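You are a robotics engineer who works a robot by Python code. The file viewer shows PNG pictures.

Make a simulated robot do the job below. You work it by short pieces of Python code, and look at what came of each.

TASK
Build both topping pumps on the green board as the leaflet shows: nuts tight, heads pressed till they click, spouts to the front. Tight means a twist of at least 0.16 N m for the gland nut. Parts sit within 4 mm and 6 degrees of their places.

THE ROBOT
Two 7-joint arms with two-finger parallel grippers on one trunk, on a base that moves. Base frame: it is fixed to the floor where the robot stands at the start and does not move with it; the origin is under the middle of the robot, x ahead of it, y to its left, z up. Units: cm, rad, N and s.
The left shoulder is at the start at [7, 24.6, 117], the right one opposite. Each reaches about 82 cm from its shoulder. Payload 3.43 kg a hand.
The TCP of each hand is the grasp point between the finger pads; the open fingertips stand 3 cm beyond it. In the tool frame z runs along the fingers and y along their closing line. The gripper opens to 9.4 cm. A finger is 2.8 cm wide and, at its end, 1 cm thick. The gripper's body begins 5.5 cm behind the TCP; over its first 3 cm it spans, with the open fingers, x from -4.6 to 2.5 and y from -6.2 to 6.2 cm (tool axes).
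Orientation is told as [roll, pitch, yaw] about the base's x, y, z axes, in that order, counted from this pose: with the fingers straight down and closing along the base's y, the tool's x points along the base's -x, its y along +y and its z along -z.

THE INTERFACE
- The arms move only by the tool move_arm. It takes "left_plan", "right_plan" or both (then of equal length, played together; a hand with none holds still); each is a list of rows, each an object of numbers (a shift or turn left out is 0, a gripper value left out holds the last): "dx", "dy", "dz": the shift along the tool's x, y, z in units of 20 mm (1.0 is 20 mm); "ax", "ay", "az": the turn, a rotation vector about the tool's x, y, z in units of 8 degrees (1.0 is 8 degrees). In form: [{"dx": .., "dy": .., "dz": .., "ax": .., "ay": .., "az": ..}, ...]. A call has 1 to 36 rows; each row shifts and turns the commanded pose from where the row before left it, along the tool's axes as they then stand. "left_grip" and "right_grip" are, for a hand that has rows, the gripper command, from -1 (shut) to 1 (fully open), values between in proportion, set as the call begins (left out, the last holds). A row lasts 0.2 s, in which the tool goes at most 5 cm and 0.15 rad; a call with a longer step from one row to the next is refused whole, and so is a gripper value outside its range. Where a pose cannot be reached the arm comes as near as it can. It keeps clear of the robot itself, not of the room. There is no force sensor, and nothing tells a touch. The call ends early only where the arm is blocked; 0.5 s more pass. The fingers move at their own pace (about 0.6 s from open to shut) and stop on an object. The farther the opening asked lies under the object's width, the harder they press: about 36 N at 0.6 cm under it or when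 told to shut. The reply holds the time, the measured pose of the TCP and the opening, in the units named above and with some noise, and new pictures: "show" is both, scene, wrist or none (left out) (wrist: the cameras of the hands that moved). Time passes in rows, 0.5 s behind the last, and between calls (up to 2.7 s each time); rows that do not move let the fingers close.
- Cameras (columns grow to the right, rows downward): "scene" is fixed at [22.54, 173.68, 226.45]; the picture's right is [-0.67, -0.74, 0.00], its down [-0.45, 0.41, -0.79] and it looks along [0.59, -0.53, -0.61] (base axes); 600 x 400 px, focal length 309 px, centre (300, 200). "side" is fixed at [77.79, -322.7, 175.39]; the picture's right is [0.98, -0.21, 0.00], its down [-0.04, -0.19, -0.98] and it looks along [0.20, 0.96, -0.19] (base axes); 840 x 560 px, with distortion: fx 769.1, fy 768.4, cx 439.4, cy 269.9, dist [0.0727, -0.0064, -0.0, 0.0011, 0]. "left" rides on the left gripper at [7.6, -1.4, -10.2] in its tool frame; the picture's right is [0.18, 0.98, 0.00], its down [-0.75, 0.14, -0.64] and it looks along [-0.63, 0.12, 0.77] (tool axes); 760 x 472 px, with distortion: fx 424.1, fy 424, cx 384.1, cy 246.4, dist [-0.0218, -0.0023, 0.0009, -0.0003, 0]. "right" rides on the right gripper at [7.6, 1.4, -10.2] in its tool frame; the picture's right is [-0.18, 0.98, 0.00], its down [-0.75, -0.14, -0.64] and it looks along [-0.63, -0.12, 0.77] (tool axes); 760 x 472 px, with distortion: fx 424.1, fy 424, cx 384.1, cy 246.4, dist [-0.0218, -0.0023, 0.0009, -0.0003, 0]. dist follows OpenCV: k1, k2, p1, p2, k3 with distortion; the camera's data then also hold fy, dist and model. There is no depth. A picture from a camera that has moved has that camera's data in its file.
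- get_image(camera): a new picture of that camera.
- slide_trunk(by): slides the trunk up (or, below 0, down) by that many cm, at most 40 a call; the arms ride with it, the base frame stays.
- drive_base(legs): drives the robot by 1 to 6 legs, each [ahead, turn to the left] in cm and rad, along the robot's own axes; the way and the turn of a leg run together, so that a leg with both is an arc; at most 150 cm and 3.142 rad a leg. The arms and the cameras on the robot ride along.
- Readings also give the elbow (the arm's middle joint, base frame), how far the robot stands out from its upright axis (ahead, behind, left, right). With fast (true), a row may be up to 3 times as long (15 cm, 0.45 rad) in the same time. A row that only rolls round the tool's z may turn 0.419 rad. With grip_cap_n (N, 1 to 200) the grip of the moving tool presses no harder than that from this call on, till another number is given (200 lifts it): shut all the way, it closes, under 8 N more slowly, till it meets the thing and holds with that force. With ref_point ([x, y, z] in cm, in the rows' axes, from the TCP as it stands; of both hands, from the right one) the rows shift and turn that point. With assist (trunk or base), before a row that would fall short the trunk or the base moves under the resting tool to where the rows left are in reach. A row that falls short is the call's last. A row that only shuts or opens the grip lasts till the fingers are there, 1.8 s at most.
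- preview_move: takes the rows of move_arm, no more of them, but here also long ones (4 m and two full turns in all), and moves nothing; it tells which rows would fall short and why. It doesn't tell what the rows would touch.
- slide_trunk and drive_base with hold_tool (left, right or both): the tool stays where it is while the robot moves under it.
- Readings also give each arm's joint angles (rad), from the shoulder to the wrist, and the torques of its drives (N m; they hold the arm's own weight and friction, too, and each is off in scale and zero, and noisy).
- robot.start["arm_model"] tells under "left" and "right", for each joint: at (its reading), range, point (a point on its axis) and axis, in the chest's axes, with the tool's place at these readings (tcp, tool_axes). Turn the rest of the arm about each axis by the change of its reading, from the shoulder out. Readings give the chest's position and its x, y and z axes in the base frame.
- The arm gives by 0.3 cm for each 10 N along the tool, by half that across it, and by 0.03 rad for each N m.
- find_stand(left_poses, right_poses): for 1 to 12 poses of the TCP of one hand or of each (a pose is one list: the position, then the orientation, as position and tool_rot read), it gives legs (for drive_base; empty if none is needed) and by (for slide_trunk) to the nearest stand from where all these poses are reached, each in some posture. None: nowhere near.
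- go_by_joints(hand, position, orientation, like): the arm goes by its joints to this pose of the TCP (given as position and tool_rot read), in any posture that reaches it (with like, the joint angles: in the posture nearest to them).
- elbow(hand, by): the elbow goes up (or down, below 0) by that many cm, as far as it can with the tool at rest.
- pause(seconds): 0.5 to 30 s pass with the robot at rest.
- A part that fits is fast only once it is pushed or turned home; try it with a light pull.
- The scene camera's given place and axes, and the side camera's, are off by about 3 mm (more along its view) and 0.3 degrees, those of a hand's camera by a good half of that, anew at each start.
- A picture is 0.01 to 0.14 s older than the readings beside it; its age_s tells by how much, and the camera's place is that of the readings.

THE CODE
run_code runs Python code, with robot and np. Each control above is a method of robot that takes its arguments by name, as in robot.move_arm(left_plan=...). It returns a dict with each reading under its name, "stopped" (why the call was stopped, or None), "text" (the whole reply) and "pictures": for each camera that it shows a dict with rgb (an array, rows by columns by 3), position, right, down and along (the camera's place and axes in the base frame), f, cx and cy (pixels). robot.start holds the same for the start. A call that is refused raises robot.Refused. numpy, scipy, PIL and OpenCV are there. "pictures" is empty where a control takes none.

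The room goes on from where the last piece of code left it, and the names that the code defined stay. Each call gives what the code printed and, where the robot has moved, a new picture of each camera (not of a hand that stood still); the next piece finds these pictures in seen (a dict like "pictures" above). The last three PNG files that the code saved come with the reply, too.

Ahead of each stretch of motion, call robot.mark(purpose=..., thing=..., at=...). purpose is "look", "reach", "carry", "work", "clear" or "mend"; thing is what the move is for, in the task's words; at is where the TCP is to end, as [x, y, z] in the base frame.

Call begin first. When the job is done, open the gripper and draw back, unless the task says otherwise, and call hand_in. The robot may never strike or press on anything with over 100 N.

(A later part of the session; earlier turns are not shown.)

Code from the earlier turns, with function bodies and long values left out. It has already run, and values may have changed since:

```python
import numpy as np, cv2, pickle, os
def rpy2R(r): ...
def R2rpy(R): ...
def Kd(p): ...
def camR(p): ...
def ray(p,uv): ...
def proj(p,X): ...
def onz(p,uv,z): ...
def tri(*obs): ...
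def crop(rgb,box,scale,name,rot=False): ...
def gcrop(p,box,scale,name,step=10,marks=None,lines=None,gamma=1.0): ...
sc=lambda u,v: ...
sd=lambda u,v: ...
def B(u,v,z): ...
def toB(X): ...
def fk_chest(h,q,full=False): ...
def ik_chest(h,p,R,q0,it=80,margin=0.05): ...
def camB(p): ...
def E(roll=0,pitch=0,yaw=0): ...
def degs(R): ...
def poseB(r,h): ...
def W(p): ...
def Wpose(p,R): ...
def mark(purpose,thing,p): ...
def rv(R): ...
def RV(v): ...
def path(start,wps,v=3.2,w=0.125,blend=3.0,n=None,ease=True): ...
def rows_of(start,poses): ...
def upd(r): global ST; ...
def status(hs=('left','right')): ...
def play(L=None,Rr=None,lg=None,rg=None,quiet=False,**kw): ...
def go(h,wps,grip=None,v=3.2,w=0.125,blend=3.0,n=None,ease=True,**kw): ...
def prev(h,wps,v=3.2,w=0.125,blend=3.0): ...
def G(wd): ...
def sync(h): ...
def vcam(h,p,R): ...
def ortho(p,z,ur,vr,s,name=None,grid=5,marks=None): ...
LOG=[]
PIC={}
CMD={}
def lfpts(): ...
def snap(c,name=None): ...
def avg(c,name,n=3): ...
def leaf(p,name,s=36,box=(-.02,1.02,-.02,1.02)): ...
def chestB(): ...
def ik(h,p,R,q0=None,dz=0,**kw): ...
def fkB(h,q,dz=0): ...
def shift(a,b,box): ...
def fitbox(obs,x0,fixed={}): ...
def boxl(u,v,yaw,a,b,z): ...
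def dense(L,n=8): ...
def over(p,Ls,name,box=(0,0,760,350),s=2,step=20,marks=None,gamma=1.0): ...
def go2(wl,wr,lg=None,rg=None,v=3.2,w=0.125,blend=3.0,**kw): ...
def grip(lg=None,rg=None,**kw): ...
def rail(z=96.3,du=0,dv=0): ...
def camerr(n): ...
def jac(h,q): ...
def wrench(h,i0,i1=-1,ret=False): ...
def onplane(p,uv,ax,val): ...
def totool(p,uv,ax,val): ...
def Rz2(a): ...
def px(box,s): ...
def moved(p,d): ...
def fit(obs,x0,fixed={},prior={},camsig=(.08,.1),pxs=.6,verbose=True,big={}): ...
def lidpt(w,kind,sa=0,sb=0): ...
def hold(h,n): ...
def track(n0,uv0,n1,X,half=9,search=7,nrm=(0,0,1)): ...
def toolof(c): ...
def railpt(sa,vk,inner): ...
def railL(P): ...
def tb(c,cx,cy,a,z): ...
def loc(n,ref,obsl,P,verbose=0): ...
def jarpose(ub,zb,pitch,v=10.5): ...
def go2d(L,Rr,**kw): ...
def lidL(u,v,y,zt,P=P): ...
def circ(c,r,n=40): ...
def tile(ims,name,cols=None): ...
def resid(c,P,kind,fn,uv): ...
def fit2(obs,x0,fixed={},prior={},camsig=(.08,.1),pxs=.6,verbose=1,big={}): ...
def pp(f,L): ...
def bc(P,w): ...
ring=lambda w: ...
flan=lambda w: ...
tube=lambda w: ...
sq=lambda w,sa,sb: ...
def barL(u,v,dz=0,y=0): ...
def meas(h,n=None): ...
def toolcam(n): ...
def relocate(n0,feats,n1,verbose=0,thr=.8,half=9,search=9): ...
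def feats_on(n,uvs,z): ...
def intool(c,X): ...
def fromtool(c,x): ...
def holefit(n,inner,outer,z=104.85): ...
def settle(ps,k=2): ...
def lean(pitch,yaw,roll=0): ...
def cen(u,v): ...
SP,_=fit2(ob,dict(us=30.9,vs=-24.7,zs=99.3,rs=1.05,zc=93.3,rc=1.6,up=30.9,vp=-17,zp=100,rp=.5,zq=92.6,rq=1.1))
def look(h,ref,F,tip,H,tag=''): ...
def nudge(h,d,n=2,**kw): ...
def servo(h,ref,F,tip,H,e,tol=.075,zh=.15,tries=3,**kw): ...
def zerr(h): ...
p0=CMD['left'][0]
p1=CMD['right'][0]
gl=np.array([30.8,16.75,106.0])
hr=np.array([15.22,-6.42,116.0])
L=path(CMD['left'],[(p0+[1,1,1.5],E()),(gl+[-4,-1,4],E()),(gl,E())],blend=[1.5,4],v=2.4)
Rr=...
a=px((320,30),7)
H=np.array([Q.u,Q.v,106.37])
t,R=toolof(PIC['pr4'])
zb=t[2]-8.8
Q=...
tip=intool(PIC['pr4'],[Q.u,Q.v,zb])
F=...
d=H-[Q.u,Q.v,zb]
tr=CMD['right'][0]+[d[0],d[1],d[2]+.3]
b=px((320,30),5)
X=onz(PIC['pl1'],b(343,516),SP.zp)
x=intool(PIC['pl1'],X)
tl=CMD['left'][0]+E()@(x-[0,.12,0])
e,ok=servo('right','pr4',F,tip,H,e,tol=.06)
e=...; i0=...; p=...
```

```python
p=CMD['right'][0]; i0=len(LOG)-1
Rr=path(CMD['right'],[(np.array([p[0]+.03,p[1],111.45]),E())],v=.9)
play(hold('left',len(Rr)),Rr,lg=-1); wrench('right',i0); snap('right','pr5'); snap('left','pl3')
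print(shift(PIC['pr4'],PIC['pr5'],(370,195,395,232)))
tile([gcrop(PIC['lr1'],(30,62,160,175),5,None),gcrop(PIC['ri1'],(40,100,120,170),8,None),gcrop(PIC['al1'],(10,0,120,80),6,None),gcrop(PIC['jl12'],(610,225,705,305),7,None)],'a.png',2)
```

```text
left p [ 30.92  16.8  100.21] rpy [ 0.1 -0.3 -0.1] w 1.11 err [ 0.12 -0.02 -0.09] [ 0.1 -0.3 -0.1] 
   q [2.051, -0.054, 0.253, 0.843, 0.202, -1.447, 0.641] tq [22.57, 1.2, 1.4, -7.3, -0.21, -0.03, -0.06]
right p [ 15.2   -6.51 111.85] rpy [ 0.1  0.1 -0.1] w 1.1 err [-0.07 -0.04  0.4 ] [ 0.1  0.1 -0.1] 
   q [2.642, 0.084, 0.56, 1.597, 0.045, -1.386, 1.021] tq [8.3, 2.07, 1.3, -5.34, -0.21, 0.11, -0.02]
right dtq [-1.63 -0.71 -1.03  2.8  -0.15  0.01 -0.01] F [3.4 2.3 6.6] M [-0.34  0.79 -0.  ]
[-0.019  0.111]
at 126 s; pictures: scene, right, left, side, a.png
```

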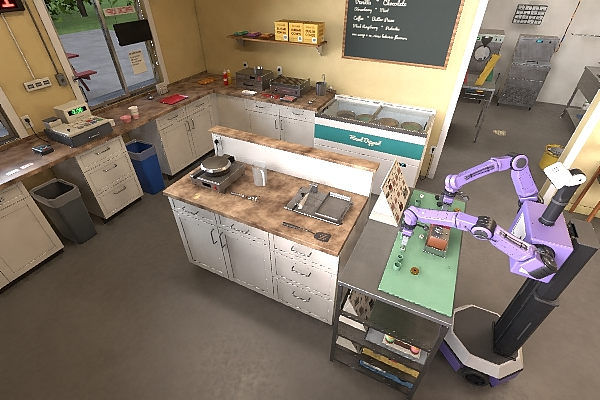

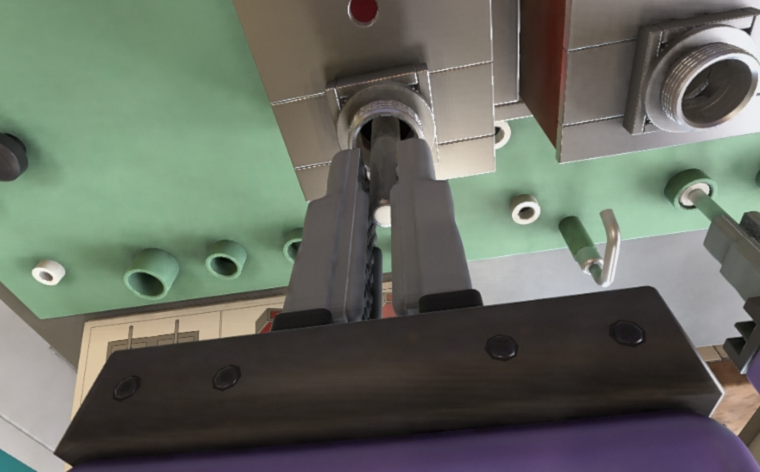

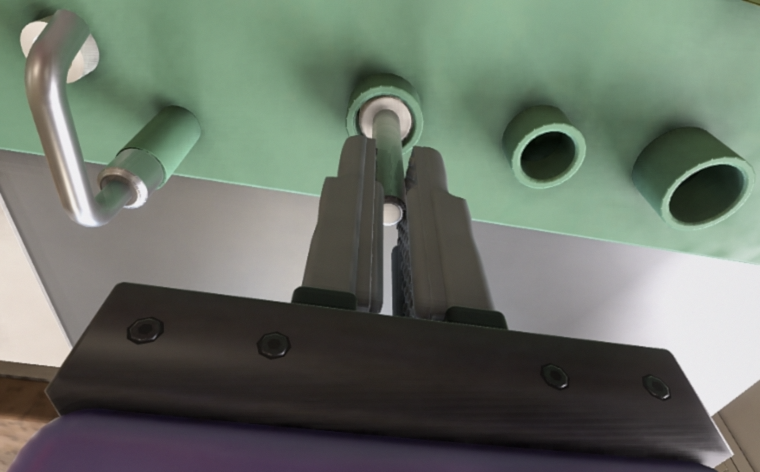

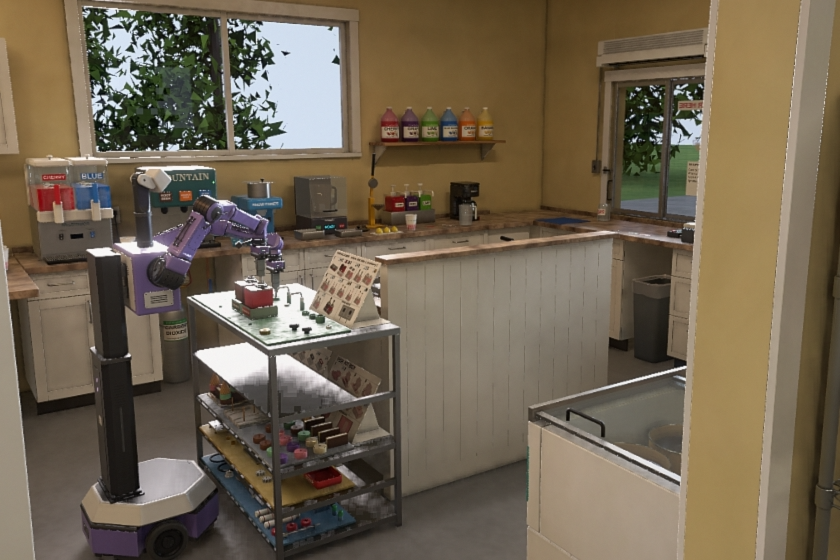

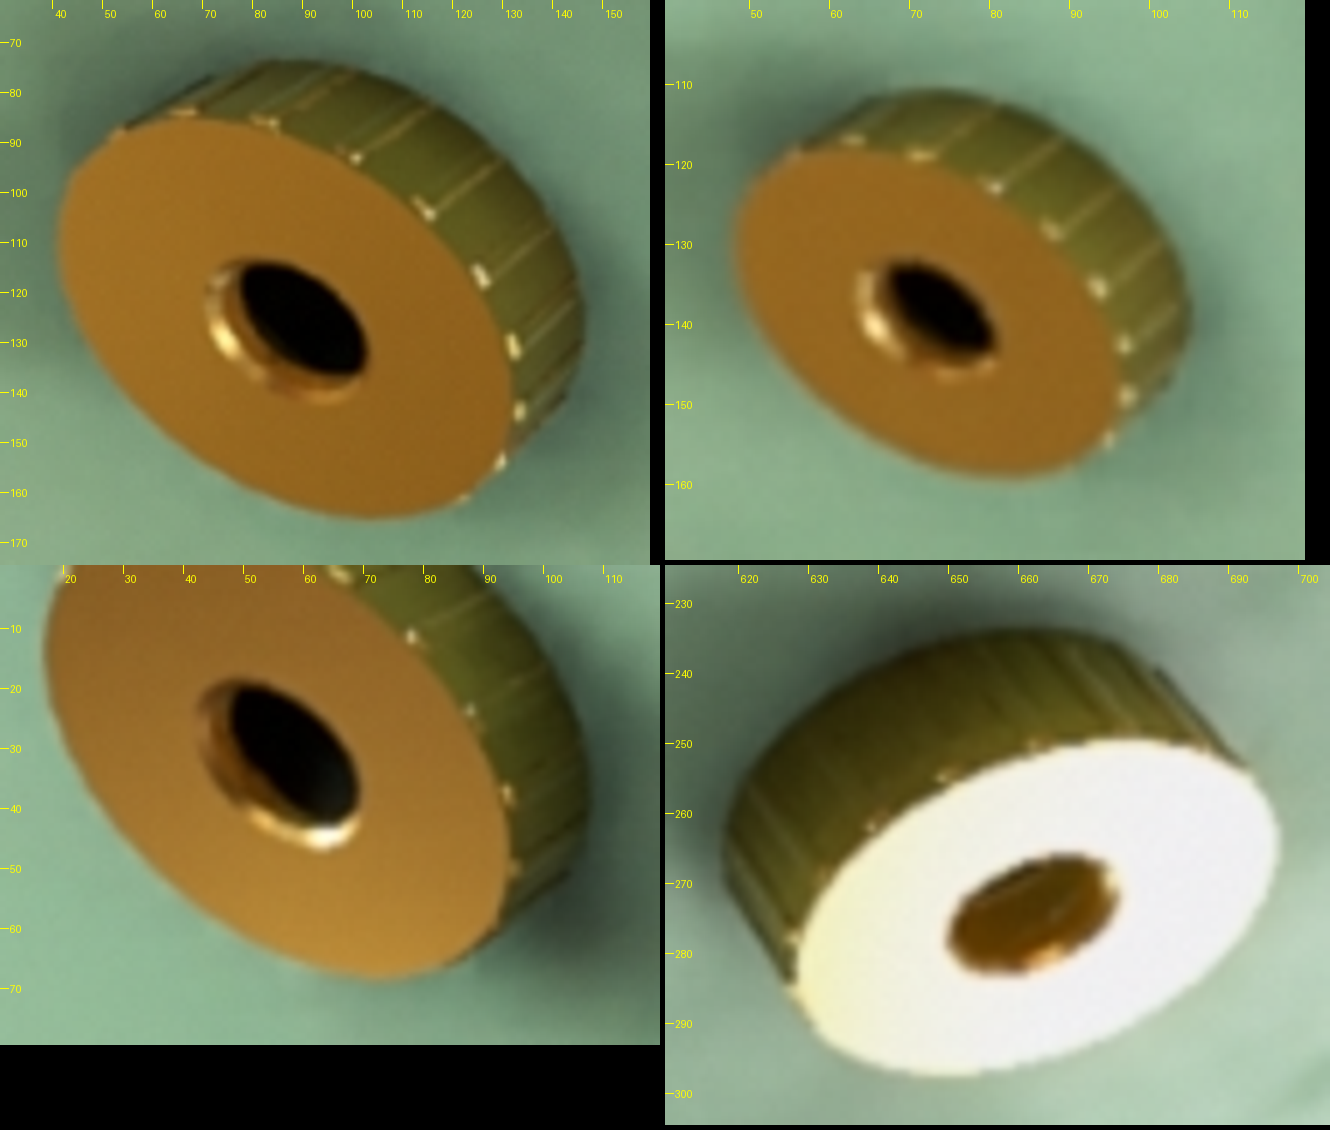

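```python
a=px((30,62),5);b=px((40,100),8);c=px((10,0),6);d=px((610,225),7)
def nutobs(n,w,f,top,hole,bot):
    ce=lambda P:(getattr(P,'u'+w),getattr(P,'v'+w))
    return [(n,'circ',lambda P:((*ce(P),P.zt),P.r),pp(f,top)),(n,'circ',lambda P:((*ce(P),P.zt),P.rh),pp(f,hole)),(n,'circ',lambda P:((*ce(P),P.z0),P.r),pp(f,bot))]
ob=nutobs('lr1','R',a,[(58,240),(90,160),(200,118),(350,160),(480,280),(515,400),(470,495),(370,520),(220,470),(100,350)],[(207,300),(245,260),(330,290),(368,350),(330,403),(245,370)],[(290,60),(420,95),(540,200),(585,320)])
ob+=nutobs('ri1','R',b,[(68,240),(110,170),(190,152),(330,190),(435,290),(460,390),(410,462),(330,480),(190,430),(90,320)],[(190,300),(240,260),(305,290),(333,350),(290,375),(215,340)],[(270,88),(390,125),(490,220),(527,310)])
ob+=nutobs('al1','L',c,[(45,90),(90,220),(220,360),(380,416),(480,375),(510,290),(470,150),(400,55)],[(197,160),(240,115),(320,160),(360,230),(325,285),(240,240)],[(500,30),(570,130),(590,240)])
ob+=nutobs('jl12','L',d,[(132,410),(170,305),(290,215),(450,173),(570,200),(615,280),(540,410),(400,490),(270,512),(170,480)],[(282,370),(330,310),(410,288),(455,335),(400,395),(330,410)],[(58,280),(110,170),(230,90),(360,62)])
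NU,_=fit2(ob,dict(uR=4.5,vR=-35.5,uL=21.3,vL=30.3,zt=93,z0=91.35,r=2.1,rh=.7))
for h,v in(('right',-6.4),('left',6.3)):
    q,e=ik(h,(15.2,v,109),E()); print(h,q)
    for sg in(1,-1):
        qq=q.copy()
        for y in range(0,361,20):
            qq,e=ik(h,(15.2,v,109),E(0,0,sg*y),qq)
            if e>.003: print(h,'limit',sg*y,qq); break
```

```text
uR=5.04(0.08) vR=-35.97(0.13) uL=21.48(0.07) vL=30.16(0.12) zt=92.92(0.13) z0=91.29(0.14) r=2.10(0.01) rh=0.75(0.01)
max res px [1.2 0.8 0.3 0.8 0.7 0.3 1.6 1.2 0.4 0.6 0.5 0.5]
right [ 2.61   0.072  0.549  1.632 -0.    -1.299  1.003]
right limit 320 [ 1.4    0.417  2.087  1.726 -0.437 -2.812 -2.952]
right limit -140 [ 2.783 -0.351  0.183  1.648  0.657 -1.264  2.952]
left [ 2.67  -0.147  0.43   1.572  0.275 -1.277  0.828]
left limit 140 [ 2.769 -0.351  0.231  1.62   0.649 -1.248  2.952]
left limit -320 [ 1.406  0.336  2.078  1.674 -0.462 -2.812 -2.952]
at 126 s; pictures: none, as the robot has not moved
```

```python
p=CMD['right'][0]
play(None,[(p+[0,0,.15],E())]*2,rg=G(6.2),quiet=True); snap('right','pr6')
p0=CMD['left'][0]; p1=CMD['right'][0]
gr=np.array([NU.uR,NU.vR,102.0]);hl=np.array([15.05,6.15,116.0])
Rr=path(CMD['right'],[(p1+[0,0,3.3],E()),(np.array([9,-26,112]),E(0,0,65)),(gr,E(0,0,100))],blend=[1.5,5],v=2.8,w=.14)
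L=settle(path(CMD['left'],[(p0+[0,0,5],E()),(np.array([22,14,116.5]),E()),(hl+[0,0,1.2],E()),(hl,E())],blend=[2.5,4,1.2],v=2.2))
print(len(L),len(Rr))
print(robot.preview_move(left_plan=rows_of(CMD['left'],L))['text'],robot.preview_move(right_plan=rows_of(CMD['right'],Rr))['text'])
mark("carry","plunger of the chocolate pump",hl)
play(L,Rr)
snap('left','pl4');snap('right','nr1'); meas('left','pl4');meas('right','nr1')
t,R=toolof(PIC['pl4'])
over(PIC['pl4'],barL(15.15,6.35,1.85)+[circ(t+R@[0,0.12,z],1.15) for z in(7.6,8.8)],'a.png',box=(320,30,450,170),s=7,step=10,gamma=.8)
tile([over(PIC['nr1'],[circ((NU.uR,NU.vR,NU.zt),r) for r in(2.1,.75)],None,box=(320,40,450,170),s=5,step=10),over(PIC['pr6'],[circ((15.3,-6.45,110.95),.58)],None,box=(320,100,450,240),s=5,step=10)],'b.png')
```

```text
19 17
every row is in reach every row is in reach
left p [ 14.93   6.4  115.96] rpy [ 0.2 -0.3 -0.1] w 1.1 err [-0.12  0.25 -0.04] [ 0.2 -0.3 -0.1] 
   q [2.74, -0.099, 0.469, 1.485, 0.33, -1.489, 0.918] tq [14.89, 5.1, 1.24, -7.75, -0.11, 0.04, -0.09]
right p [  4.67 -36.05 102.04] rpy [-0.1  0.2 99.9] w 6.22 err [-0.37 -0.08  0.04] [-0.1 -0.1 -0.1] 
   q [2.618, 1.587, 0.654, 2.182, -0.805, -2.079, -0.421] tq [5.44, -5.6, 6.79, -0.33, 0.02, 0.01, 0.03]
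left read [-0.121  0.252 -0.04 ] fk [-0.102  0.148 -0.024] cam [-0.102  0.027  0.021]
right read [-0.369 -0.075  0.04 ] fk [-0.376 -0.02   0.16 ] cam [-0.229  0.143  0.179]
at 131 s; pictures: scene, right, left, side, a.png, b.png
```

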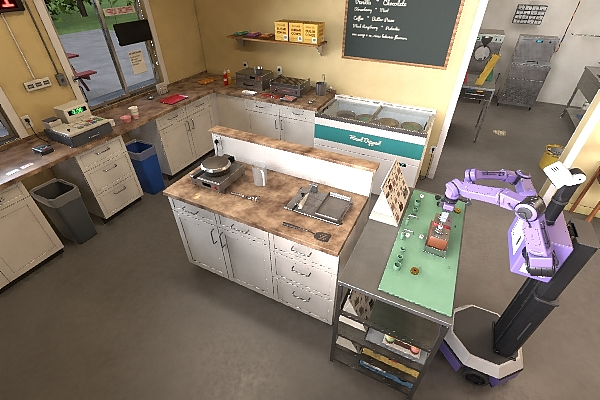

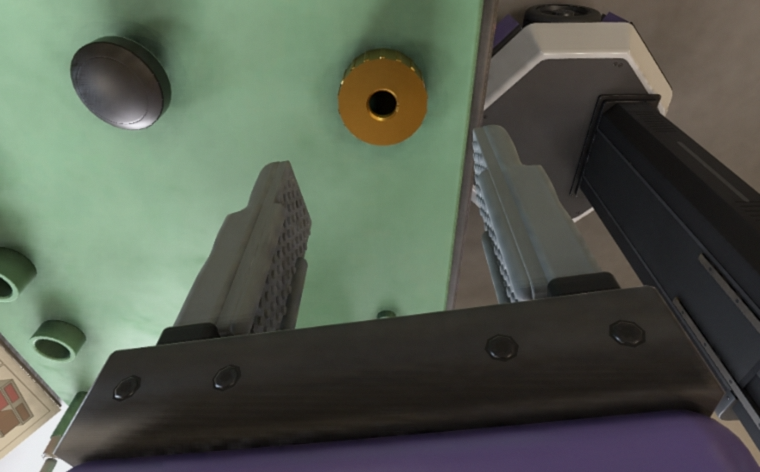

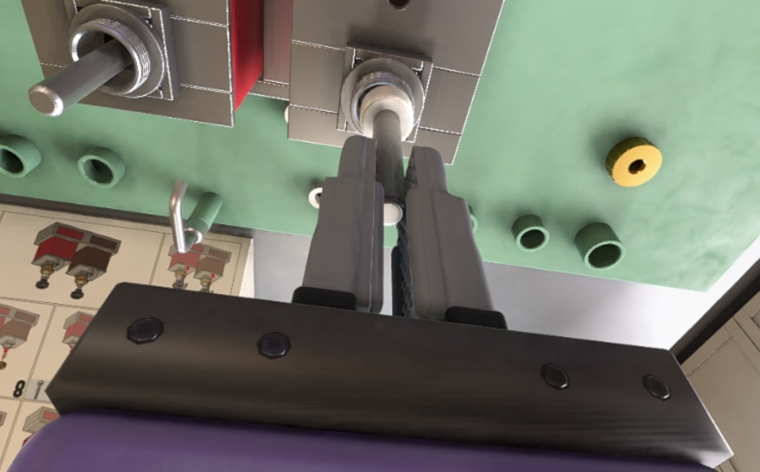

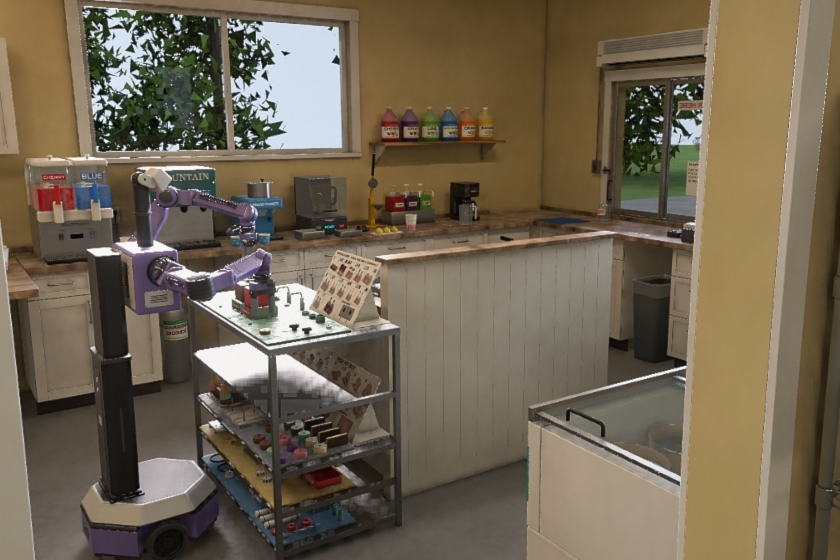

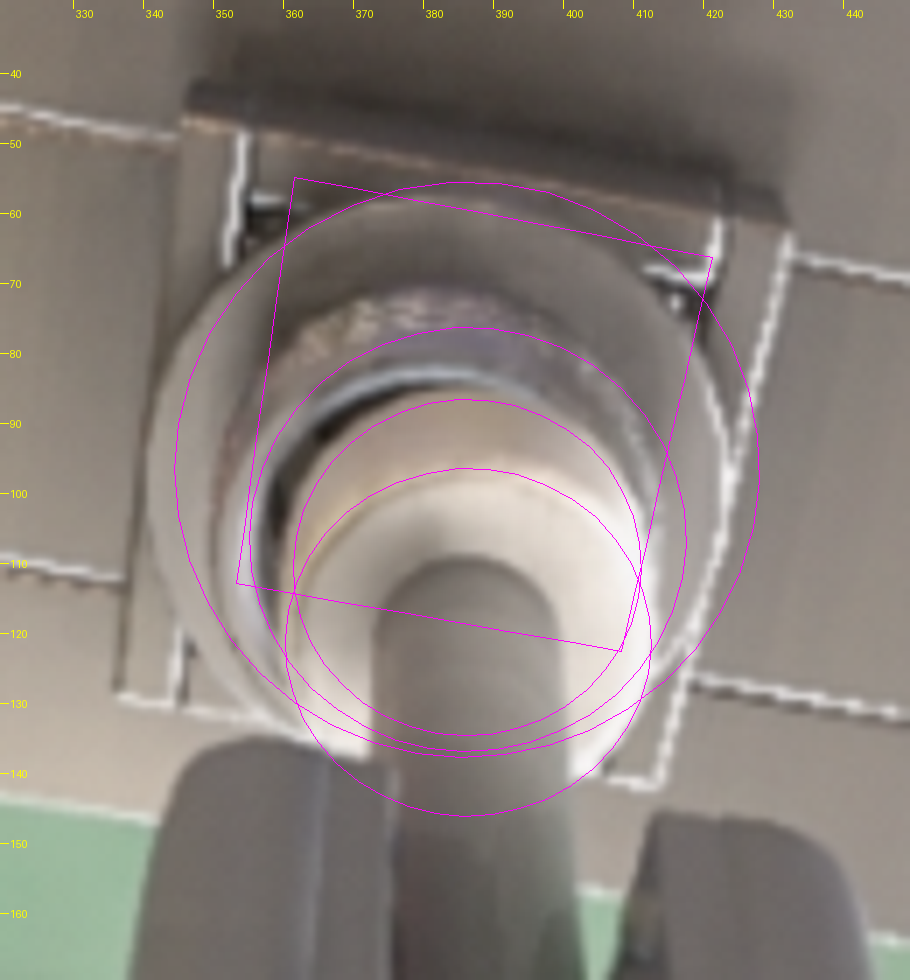

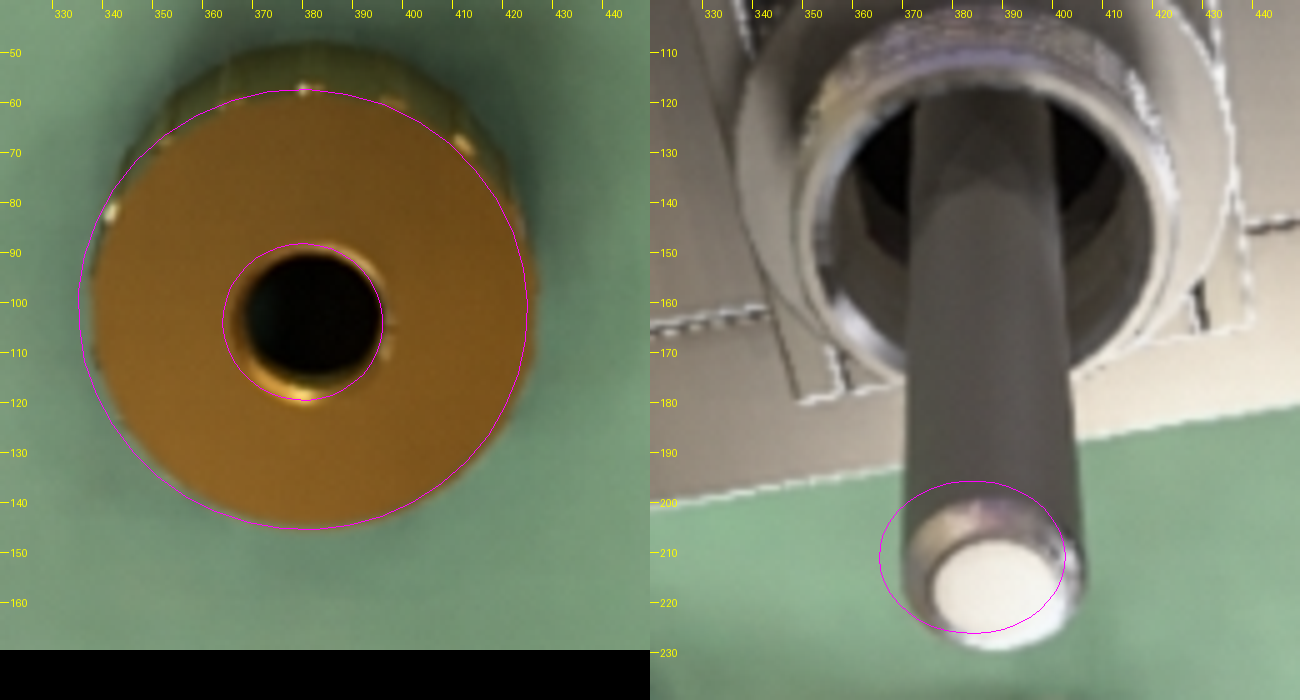

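```python
print(toB(np.array(ST['right_elbow'])))
a=px((320,30),7)
Q,_=fit2([('pl4','circ',lambda P:((P.u,P.v,106.37),1.22),pp(a,[(270,540),(280,470),(320,420),(380,388),(440,380)])),('pl4','circ',lambda P:((P.u,P.v,105.24),2.07),pp(a,[(148,470),(180,340),(240,262),(680,320),(725,450),(712,570),(450,195)]))],dict(u=15.2,v=6.3),camsig=None)
H=np.array([Q.u,Q.v,106.37])
t,R=toolof(PIC['pl4']); zb=t[2]-8.8
Q,_=fit2([('pl4','circ',lambda P:((P.u,P.v,zb+1.15),P.r),pp(a,[(280,650),(300,550),(375,477),(465,455),(570,490),(645,620),(620,740)])),('pl4','circ',lambda P:((P.u,P.v,zb+.08),P.r),pp(a,[(320,455),(380,402),(460,383),(550,410)]))],dict(u=15.2,v=6.3,r=1.15),camsig=None)
tip=intool(PIC['pl4'],[Q.u,Q.v,zb]); print(tip)
F=feats_on('pl4',[a(183,117),a(793,225),a(115,697),a(665,790),(168,7),(168,99)],104.85)+feats_on('pl4',[(292,41.5),(480,76.5),(289,105),(461,134),(288,140),(231,127),(227,25)],103.85)
d=H-[Q.u,Q.v,zb]; print(d)
tl=CMD['left'][0]+[d[0],d[1],d[2]+.3]
b=px((320,40),5); X=onz(PIC['nr1'],b(313,323),NU.zt); x=intool(PIC['nr1'],X); print(X,x)
RR=CMD['right'][1]; tr=CMD['right'][0]+RR@x; tr[2]=94.55
mark("carry","plunger of the chocolate pump",[tl[0],tl[1],111.8])
i0=len(LOG)-1
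play(path(CMD['left'],[(tl,E())],n=3),path(CMD['right'],[(tr,RR)],n=6),quiet=True); wrench('right',i0)
snap('right','nr2'); meas('right','nr2')
e,_=look('left','pl4',F,tip,H)
e,ok=servo('left','pl4',F,tip,H,e,tol=.07)
if ok:
    i0=len(LOG)-1
    p=CMD['left'][0]
    play(path(CMD['left'],[(p+[-e[0]*.5,-e[1]*.5,-e[2]-.6],E())],n=4)); w=wrench('left',i0,ret=True)
    e,n=look('left','pl4',F,tip,H); print(zerr('left'),shift(PIC['pl4'],PIC[n],(365,105,405,135)),shift(PIC['pl4'],PIC[n],(378,195,403,232)))
    tile([gcrop(PIC[n],(320,30,450,170),5,None),over(toolcam('nr2'),[circ((0,0,-1.65),r) for r in(2.1,.75)],None,box=(300,110,470,260),s=4.6)],'a.png')
```

```text
[-24.062 -52.819 117.15 ]
u=15.24(0.01) v=6.16(0.01)
max res px [1.4 0.8]
u=14.93(0.02) v=6.27(0.01) r=1.18(0.02)
max res px [1.  1.1]
[0.051 0.079 8.8  ]
[ 0.309 -0.116 -0.851]
[  4.946 -35.978  92.922] [ 0.166 -0.08   9.257]
right dtq [ 0.06  0.42  0.01  0.73 -0.07  0.04 -0.04] F [ 1.8 -0.6  0.2] M [ 0.1   0.47 -0.04]
right read [-0.037 -0.121 -0.06 ] fk [ 0.024 -0.164 -0.015] cam [ 0.152 -0.013  0.026]
 t9 tip-target [ 0.   -0.01  0.17]
left p [ 15.27   6.15 114.36] rpy [ 0.2 -0.2 -0.1] w 1.1 err [-0.09  0.11 -0.31] [ 0.2 -0.2 -0.1] 
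   q [2.714, -0.112, 0.463, 1.487, 0.312, -1.449, 0.902] tq [14.02, 4.39, 1.13, -7.5, -0.16, 0.18, -0.13]
left dtq [-0.44 -1.21 -0.29  0.73 -0.08  0.18 -0.12] F [-0.3 -0.1  2.9] M [0.11 0.26 0.11]
 t10 tip-target [ 0.1  -0.06 -0.62]
[-0.026  0.091 -0.219] [0.432 0.101] [-0.085 -0.084]
at 134 s; pictures: scene, right, left, side, a.png
```

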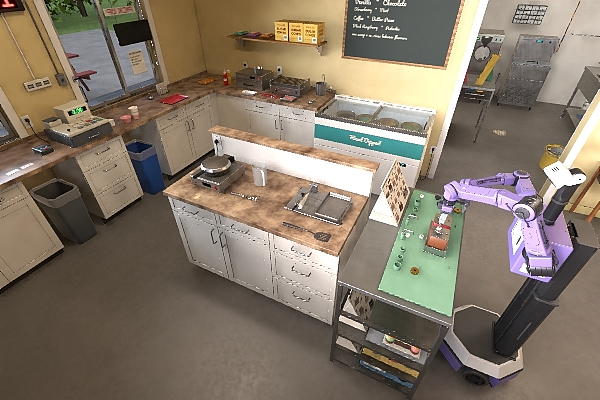

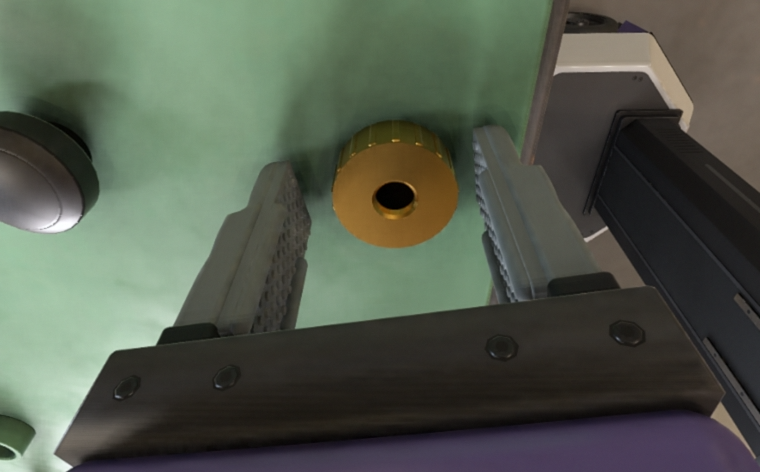

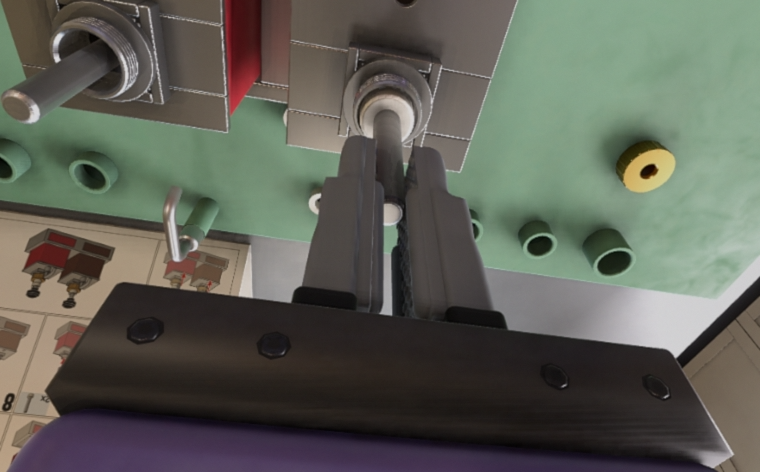

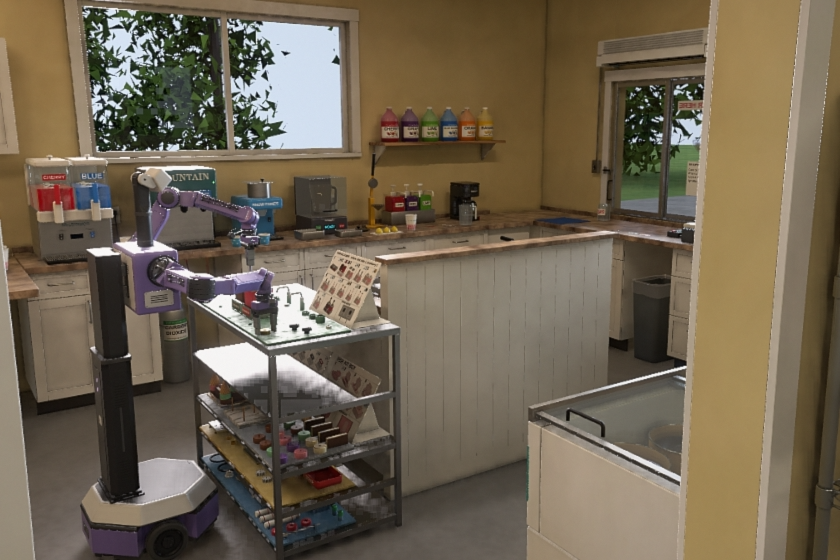

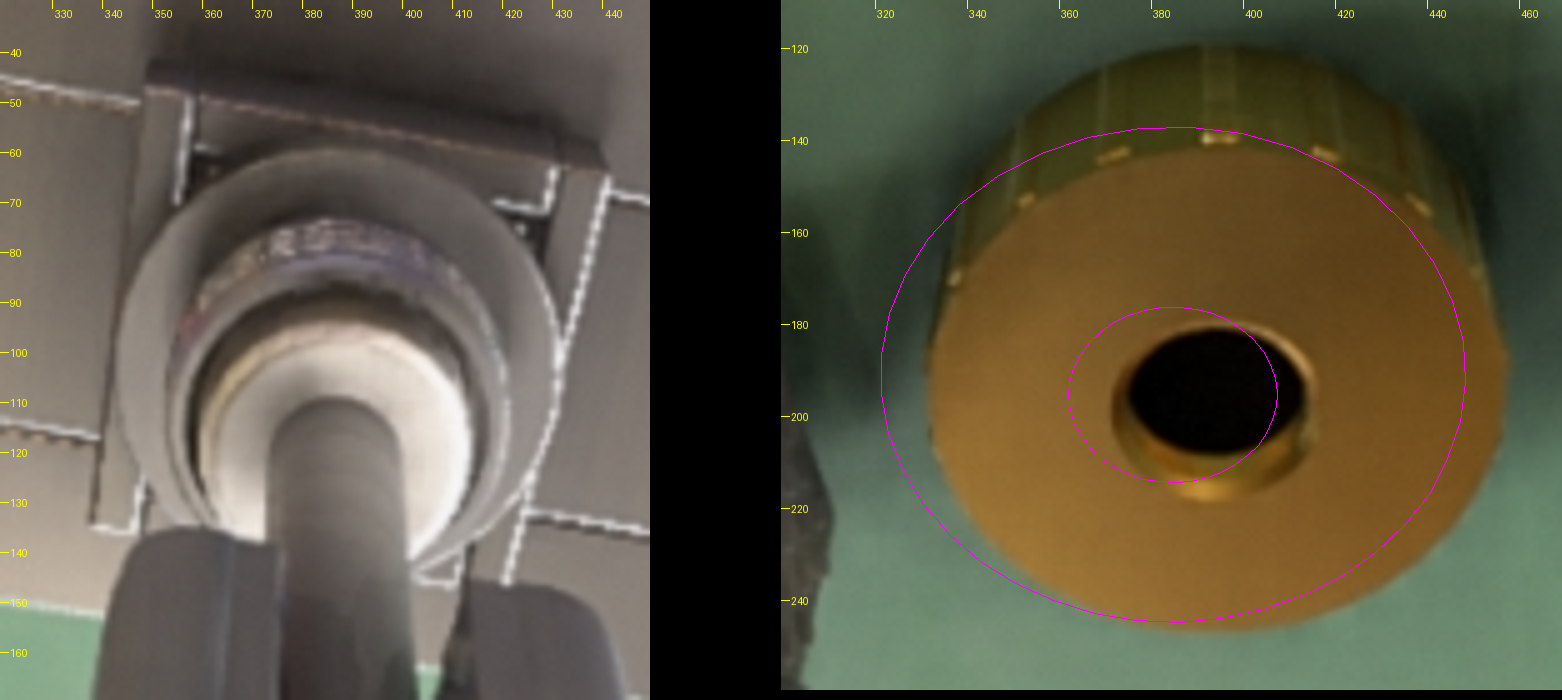

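```python
p=CMD['left'][0]; i0=len(LOG)-1
L=path(CMD['left'],[(np.array([p[0]-.08,p[1]+.02,111.8]),E())],v=.9)
pr_=CMD['right'][0]+RR@[-.1,.25,0]
mark("reach","gland nut of the strawberry pump",pr_)
play(L,[(pr_,RR)]*len(L),rg=-1); wrench('left',i0); snap('left','pl5'); snap('right','nr3'); meas('left','pl5')
print(shift(PIC['pl4'],PIC['pl5'],(378,195,403,232)))
over(toolcam('nr3'),[circ((0,0,-1.65),r) for r in(2.1,.75)],'a.png',box=(300,110,470,260),s=4.6)
```

```text
left p [ 15.41   6.19 111.78] rpy [ 0.2 -0.2 -0.1] w 1.1 err [ 0.14  0.13 -0.02] [ 0.2 -0.2 -0.1] 
   q [2.69, -0.122, 0.452, 1.532, 0.279, -1.358, 0.871] tq [14.21, 4.08, 0.99, -7.73, -0.18, 0.15, -0.1]
right p [  4.86 -36.26  94.61] rpy [-0.1  0.3 99.9] w 4.19 err [-0.03 -0.19  0.06] [-0.3 -0.1 -0.1] 
   q [2.505, 1.59, 0.532, 2.175, -1.086, -1.801, -0.571] tq [5.45, -4.83, 6.82, 0.96, 0.0, -0.03, 0.03]
left dtq [ 0.19 -0.31 -0.14 -0.23 -0.02 -0.03  0.03] F [-0.5  0.2 -0.4] M [-0.09 -0.1  -0.03]
left read [ 0.136  0.128 -0.02 ] fk [0.129 0.137 0.076] cam [-0.039  0.015  0.072]
[-0.096 -0.079]
at 135 s; pictures: scene, right, left, side, a.png
```

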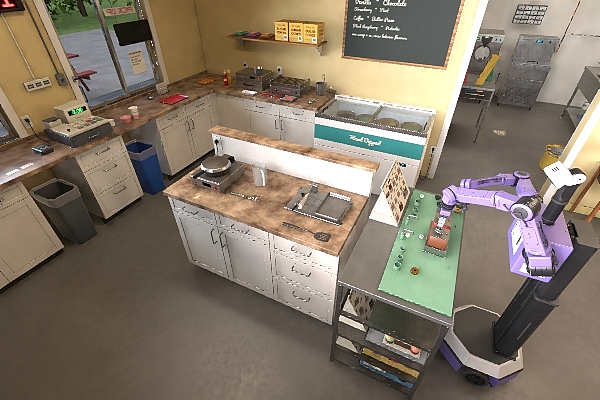

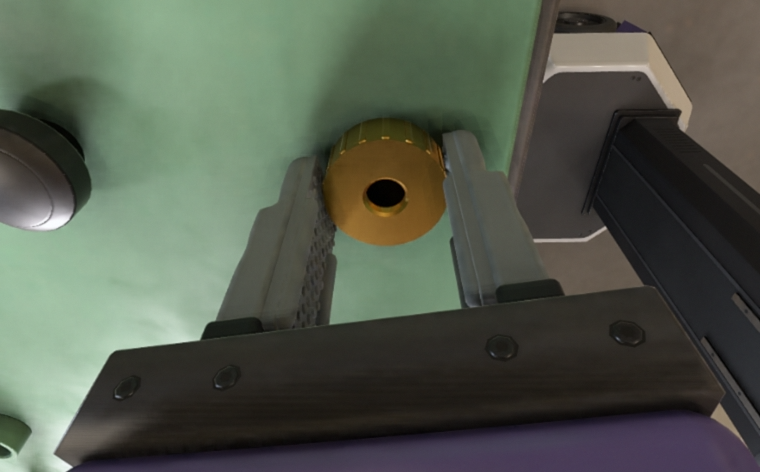

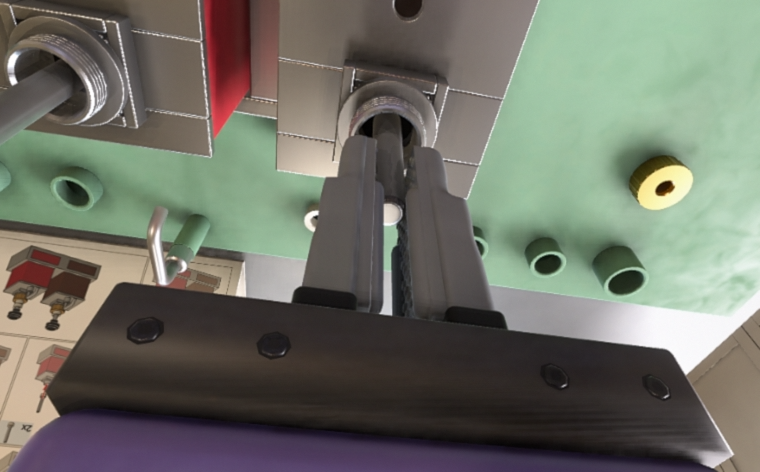

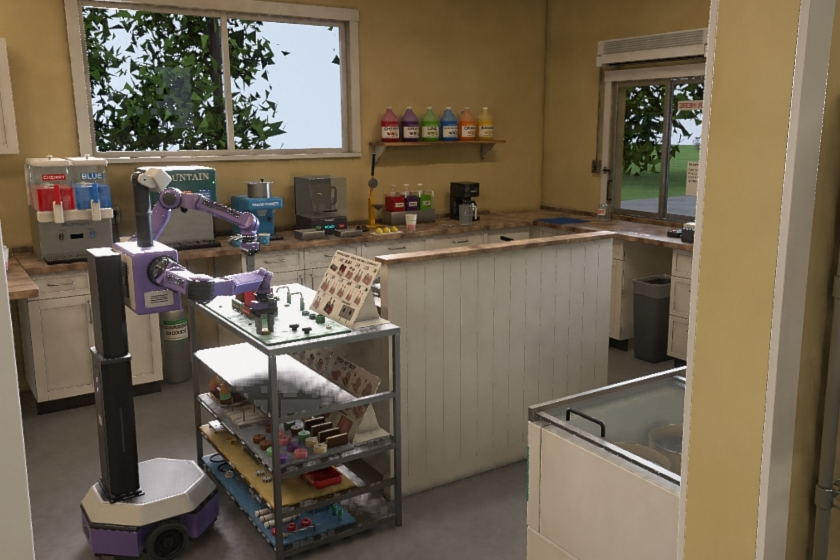

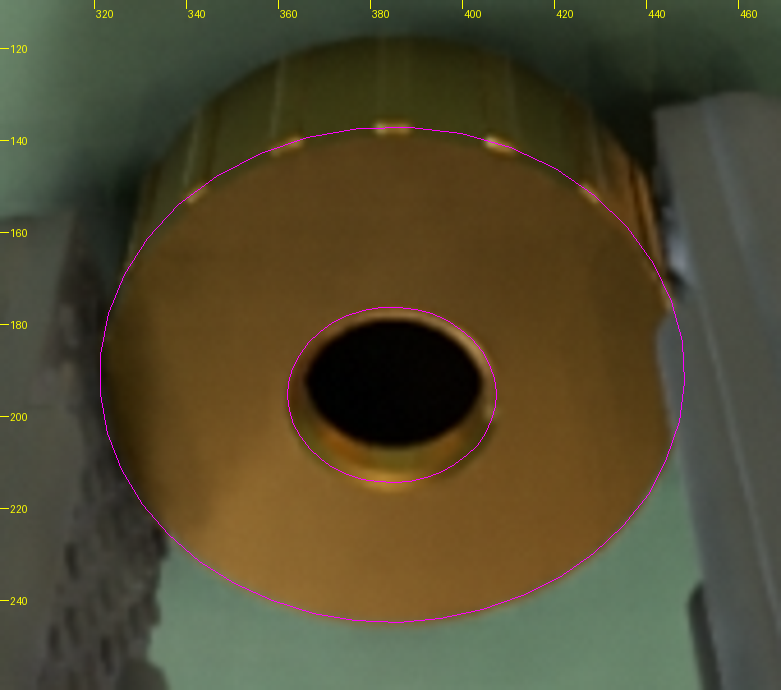

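```python
play(hold('left',2),lg=G(6.2),quiet=True); snap('left','pl6')
p0=CMD['left'][0]; p1=CMD['right'][0]
YR=195; rodR=np.array([15.36,-6.38,110.95]); fw=Rz2(YR)@[1,0,0]
gl=np.array([NU.uL,NU.vL,102.0]);hr=rodR+2.3*fw; hr[2]=115.5
L=path(CMD['left'],[(p0+[0,0,3.3],E()),(np.array([20,24,111]),E(0,0,35)),(gl,E(0,0,50))],blend=[1.5,5],v=2.6,w=.14)
Rr=settle(path(CMD['right'],[(p1+[0,0,8],E(0,0,115)),(np.array([9,-17,116.5]),E(0,0,175)),(hr,E(0,0,YR))],blend=[4,4],v=2.4,w=.13))
print(len(L),len(Rr))
print(robot.preview_move(left_plan=rows_of(CMD['left'],L))['text'],robot.preview_move(right_plan=rows_of(CMD['right'],Rr))['text'])
mark("carry","gland nut of the strawberry pump",hr)
play(L,Rr)
snap('left','nl1');snap('right','nr4'); meas('left','nl1');meas('right','nr4'); print(toB(np.array(ST['right_elbow'])))
def rodL(u,v,z=110.95): return [circ((u,v,z-.15),.58),circ((u,v,z),.42)]
over(PIC['nr4'],lidL(14.15,-6.4,0,103.85)+barL(15.35,-6.4,1.85)[:2]+rodL(15.36,-6.38),'a.png',box=(250,0,520,260),s=4.6,step=10,gamma=.8)
over(PIC['nl1'],[circ((NU.uL,NU.vL,NU.zt),r) for r in(2.1,.75)],'b.png',box=(320,40,450,170),s=4,step=10)
```

```text
15 22
every row is in reach every row is in reach
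left p [ 21.61  30.38 101.87] rpy [-0.1 -0.1 49.7] w 6.23 err [ 0.12  0.22 -0.13] [ 0.  -0.1 -0.3] 
   q [2.464, 0.072, -0.051, 1.496, 0.278, -1.129, 1.094] tq [16.99, -1.59, 0.31, -7.01, -0.1, -0.02, -0.03]
right p [ 13.22  -7.08 115.28] rpy [   0.1   -0.1 -165.1] w 4.19 err [ 0.08 -0.11 -0.22] [-0.1  0.1 -0.1] 
   q [2.285, 0.487, 1.196, 1.637, -0.36, -1.871, -1.775] tq [10.88, 1.08, 6.72, -5.41, 0.07, -0.05, 0.0]
left read [ 0.122  0.216 -0.13 ] fk [ 0.222  0.173 -0.073] cam [0.211 0.062 0.022]
right read [ 0.082 -0.107 -0.22 ] fk [ 0.103 -0.243 -0.107] cam [ 0.153 -0.118 -0.082]
[ -5.877 -34.635 133.87 ]
at 141 s; pictures: scene, right, left, side, a.png, b.png
```

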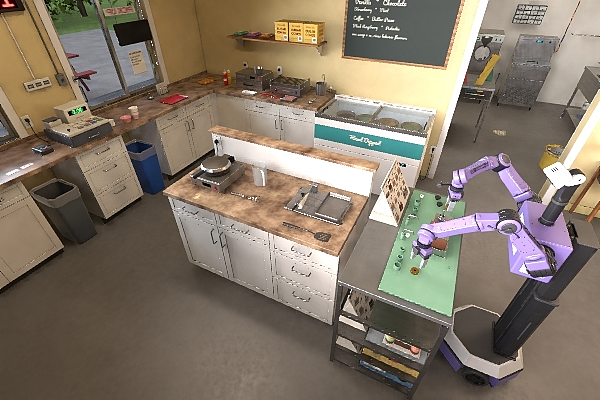

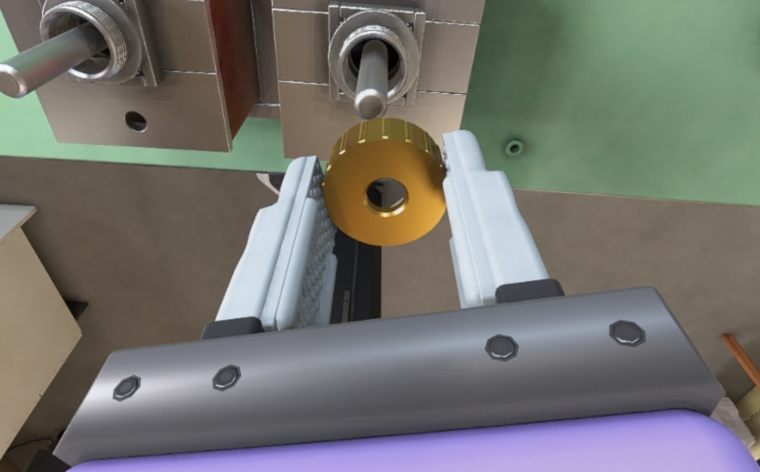

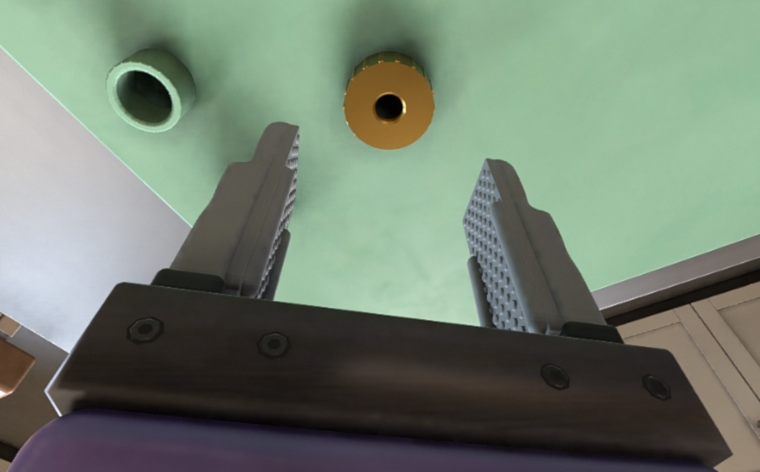

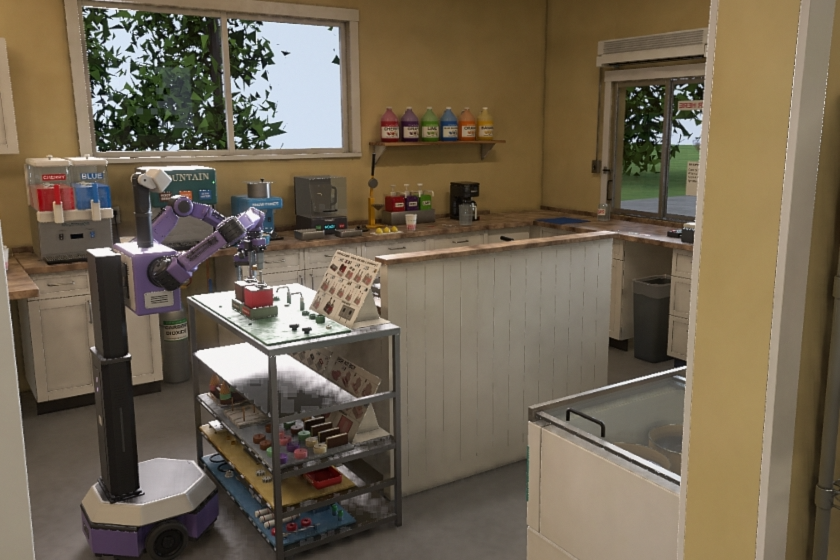

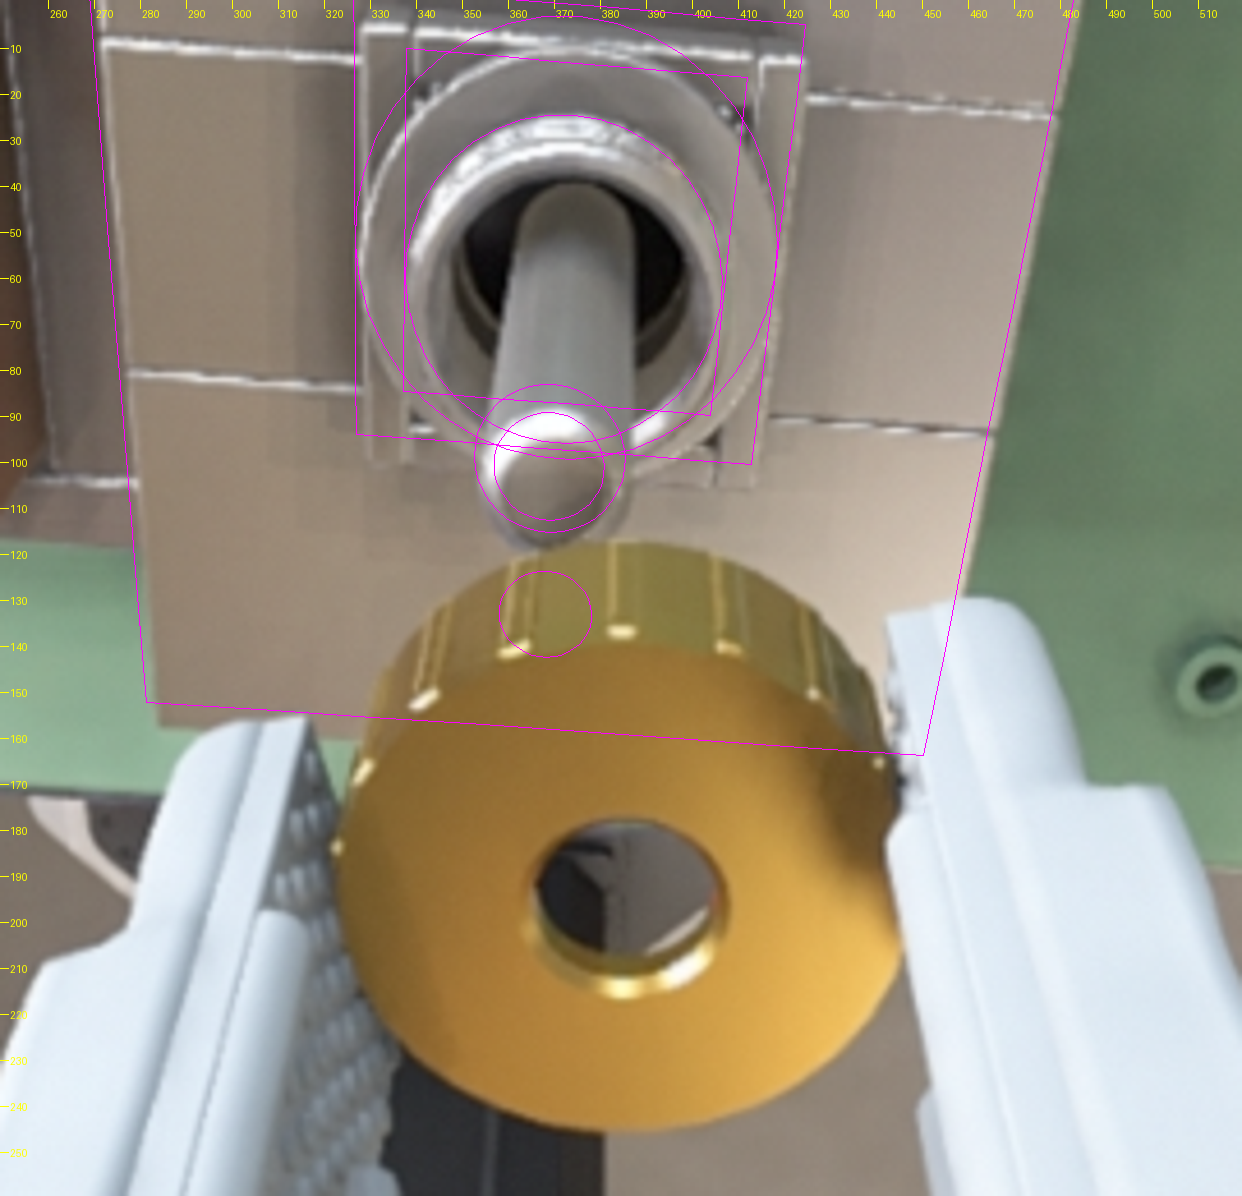

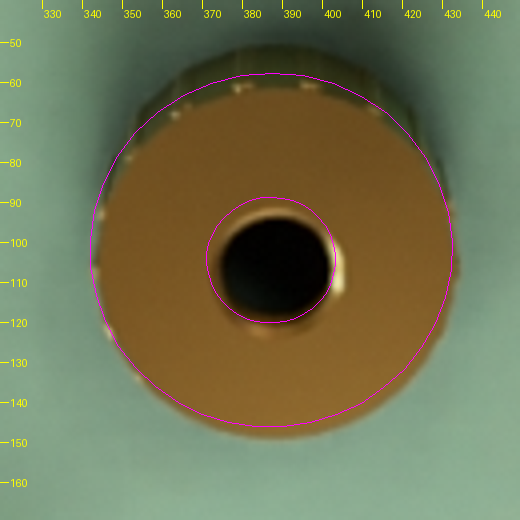

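```python
a=px((250,0),4.6)
rod=onz(PIC['nr4'],a(553,485),110.95)
Q,_=fit2([('nr4','circ',lambda P:((P.u,P.v,106.37),1.22),pp(a,[(455,240),(490,197),(565,177),(650,205),(695,270)])),('nr4','circ',lambda P:((P.u,P.v,105.24),2.07),pp(a,[(363,230),(400,125),(480,62),(570,50),(680,90),(765,190),(778,280),(740,390)]))],dict(u=15.2,v=-6.4),camsig=None)
HB=np.array([Q.u,Q.v,106.37]); print(rod,HB)
F=feats_on('nr4',[a(100,42),a(128,373),a(992,436),a(1052,118),a(158,727),(213,73),(231,151),(60,141),(136,121)],103.85)+feats_on('nr4',[a(360,25),a(806,57)],104.85)+feats_on('nr4',[(513.5,147.5)],91.7)
tip=np.array([0.,0,2.05]); H=rod; RR=CMD['right'][1]
e=fromtool(PIC['nr4'],tip)-H; print(e)
p=CMD['right'][0]; tr=p+[-e[0],-e[1],-e[2]+.5]
b=px((320,40),4); X=onz(PIC['nl1'],b(276,273),NU.zt); x=intool(PIC['nl1'],X); print(X,x)
RL=CMD['left'][1]; tl=CMD['left'][0]+RL@(x-[0,.12,0]); tl[2]=94.65
mark("carry","gland nut of the strawberry pump",[tr[0],tr[1],109])
play(path(CMD['left'],[(tl,RL)],n=7),settle(path(CMD['right'],[(np.array([tr[0],tr[1],p[2]-.3]),RR),(tr,RR)],n=6,blend=.5),1),quiet=True)
snap('left','nl2')
e,n=look('right','nr4',F,tip,H)
tile([over(relocate('nr4',F,n,1),[circ(HB,1.5),circ(HB-[0,0,1.13],2.07)]+rodL(*rod[:2]),None,box=(300,50,470,260),s=4.6),over(toolcam('nl2'),[circ((0,0.12,-1.65),r) for r in(2.1,.75)],None,box=(300,110,470,260),s=4.6)],'a.png')
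```

```text
u=15.12(0.01) v=-6.44(0.01)
max res px [1.2 1.6]
[ 15.225  -6.417 110.95 ] [ 15.123  -6.442 106.37 ]
[-1.935 -0.678  2.418]
[21.501 30.305 92.922] [0.076 0.212 9.099]
 t11 tip-target [0.02 0.19 0.62]
tracked 6 of 12

max res px [ 0.5  7.8 10.4  0.1  0.5  0.5]
at 143 s; pictures: scene, right, left, side, a.png
```

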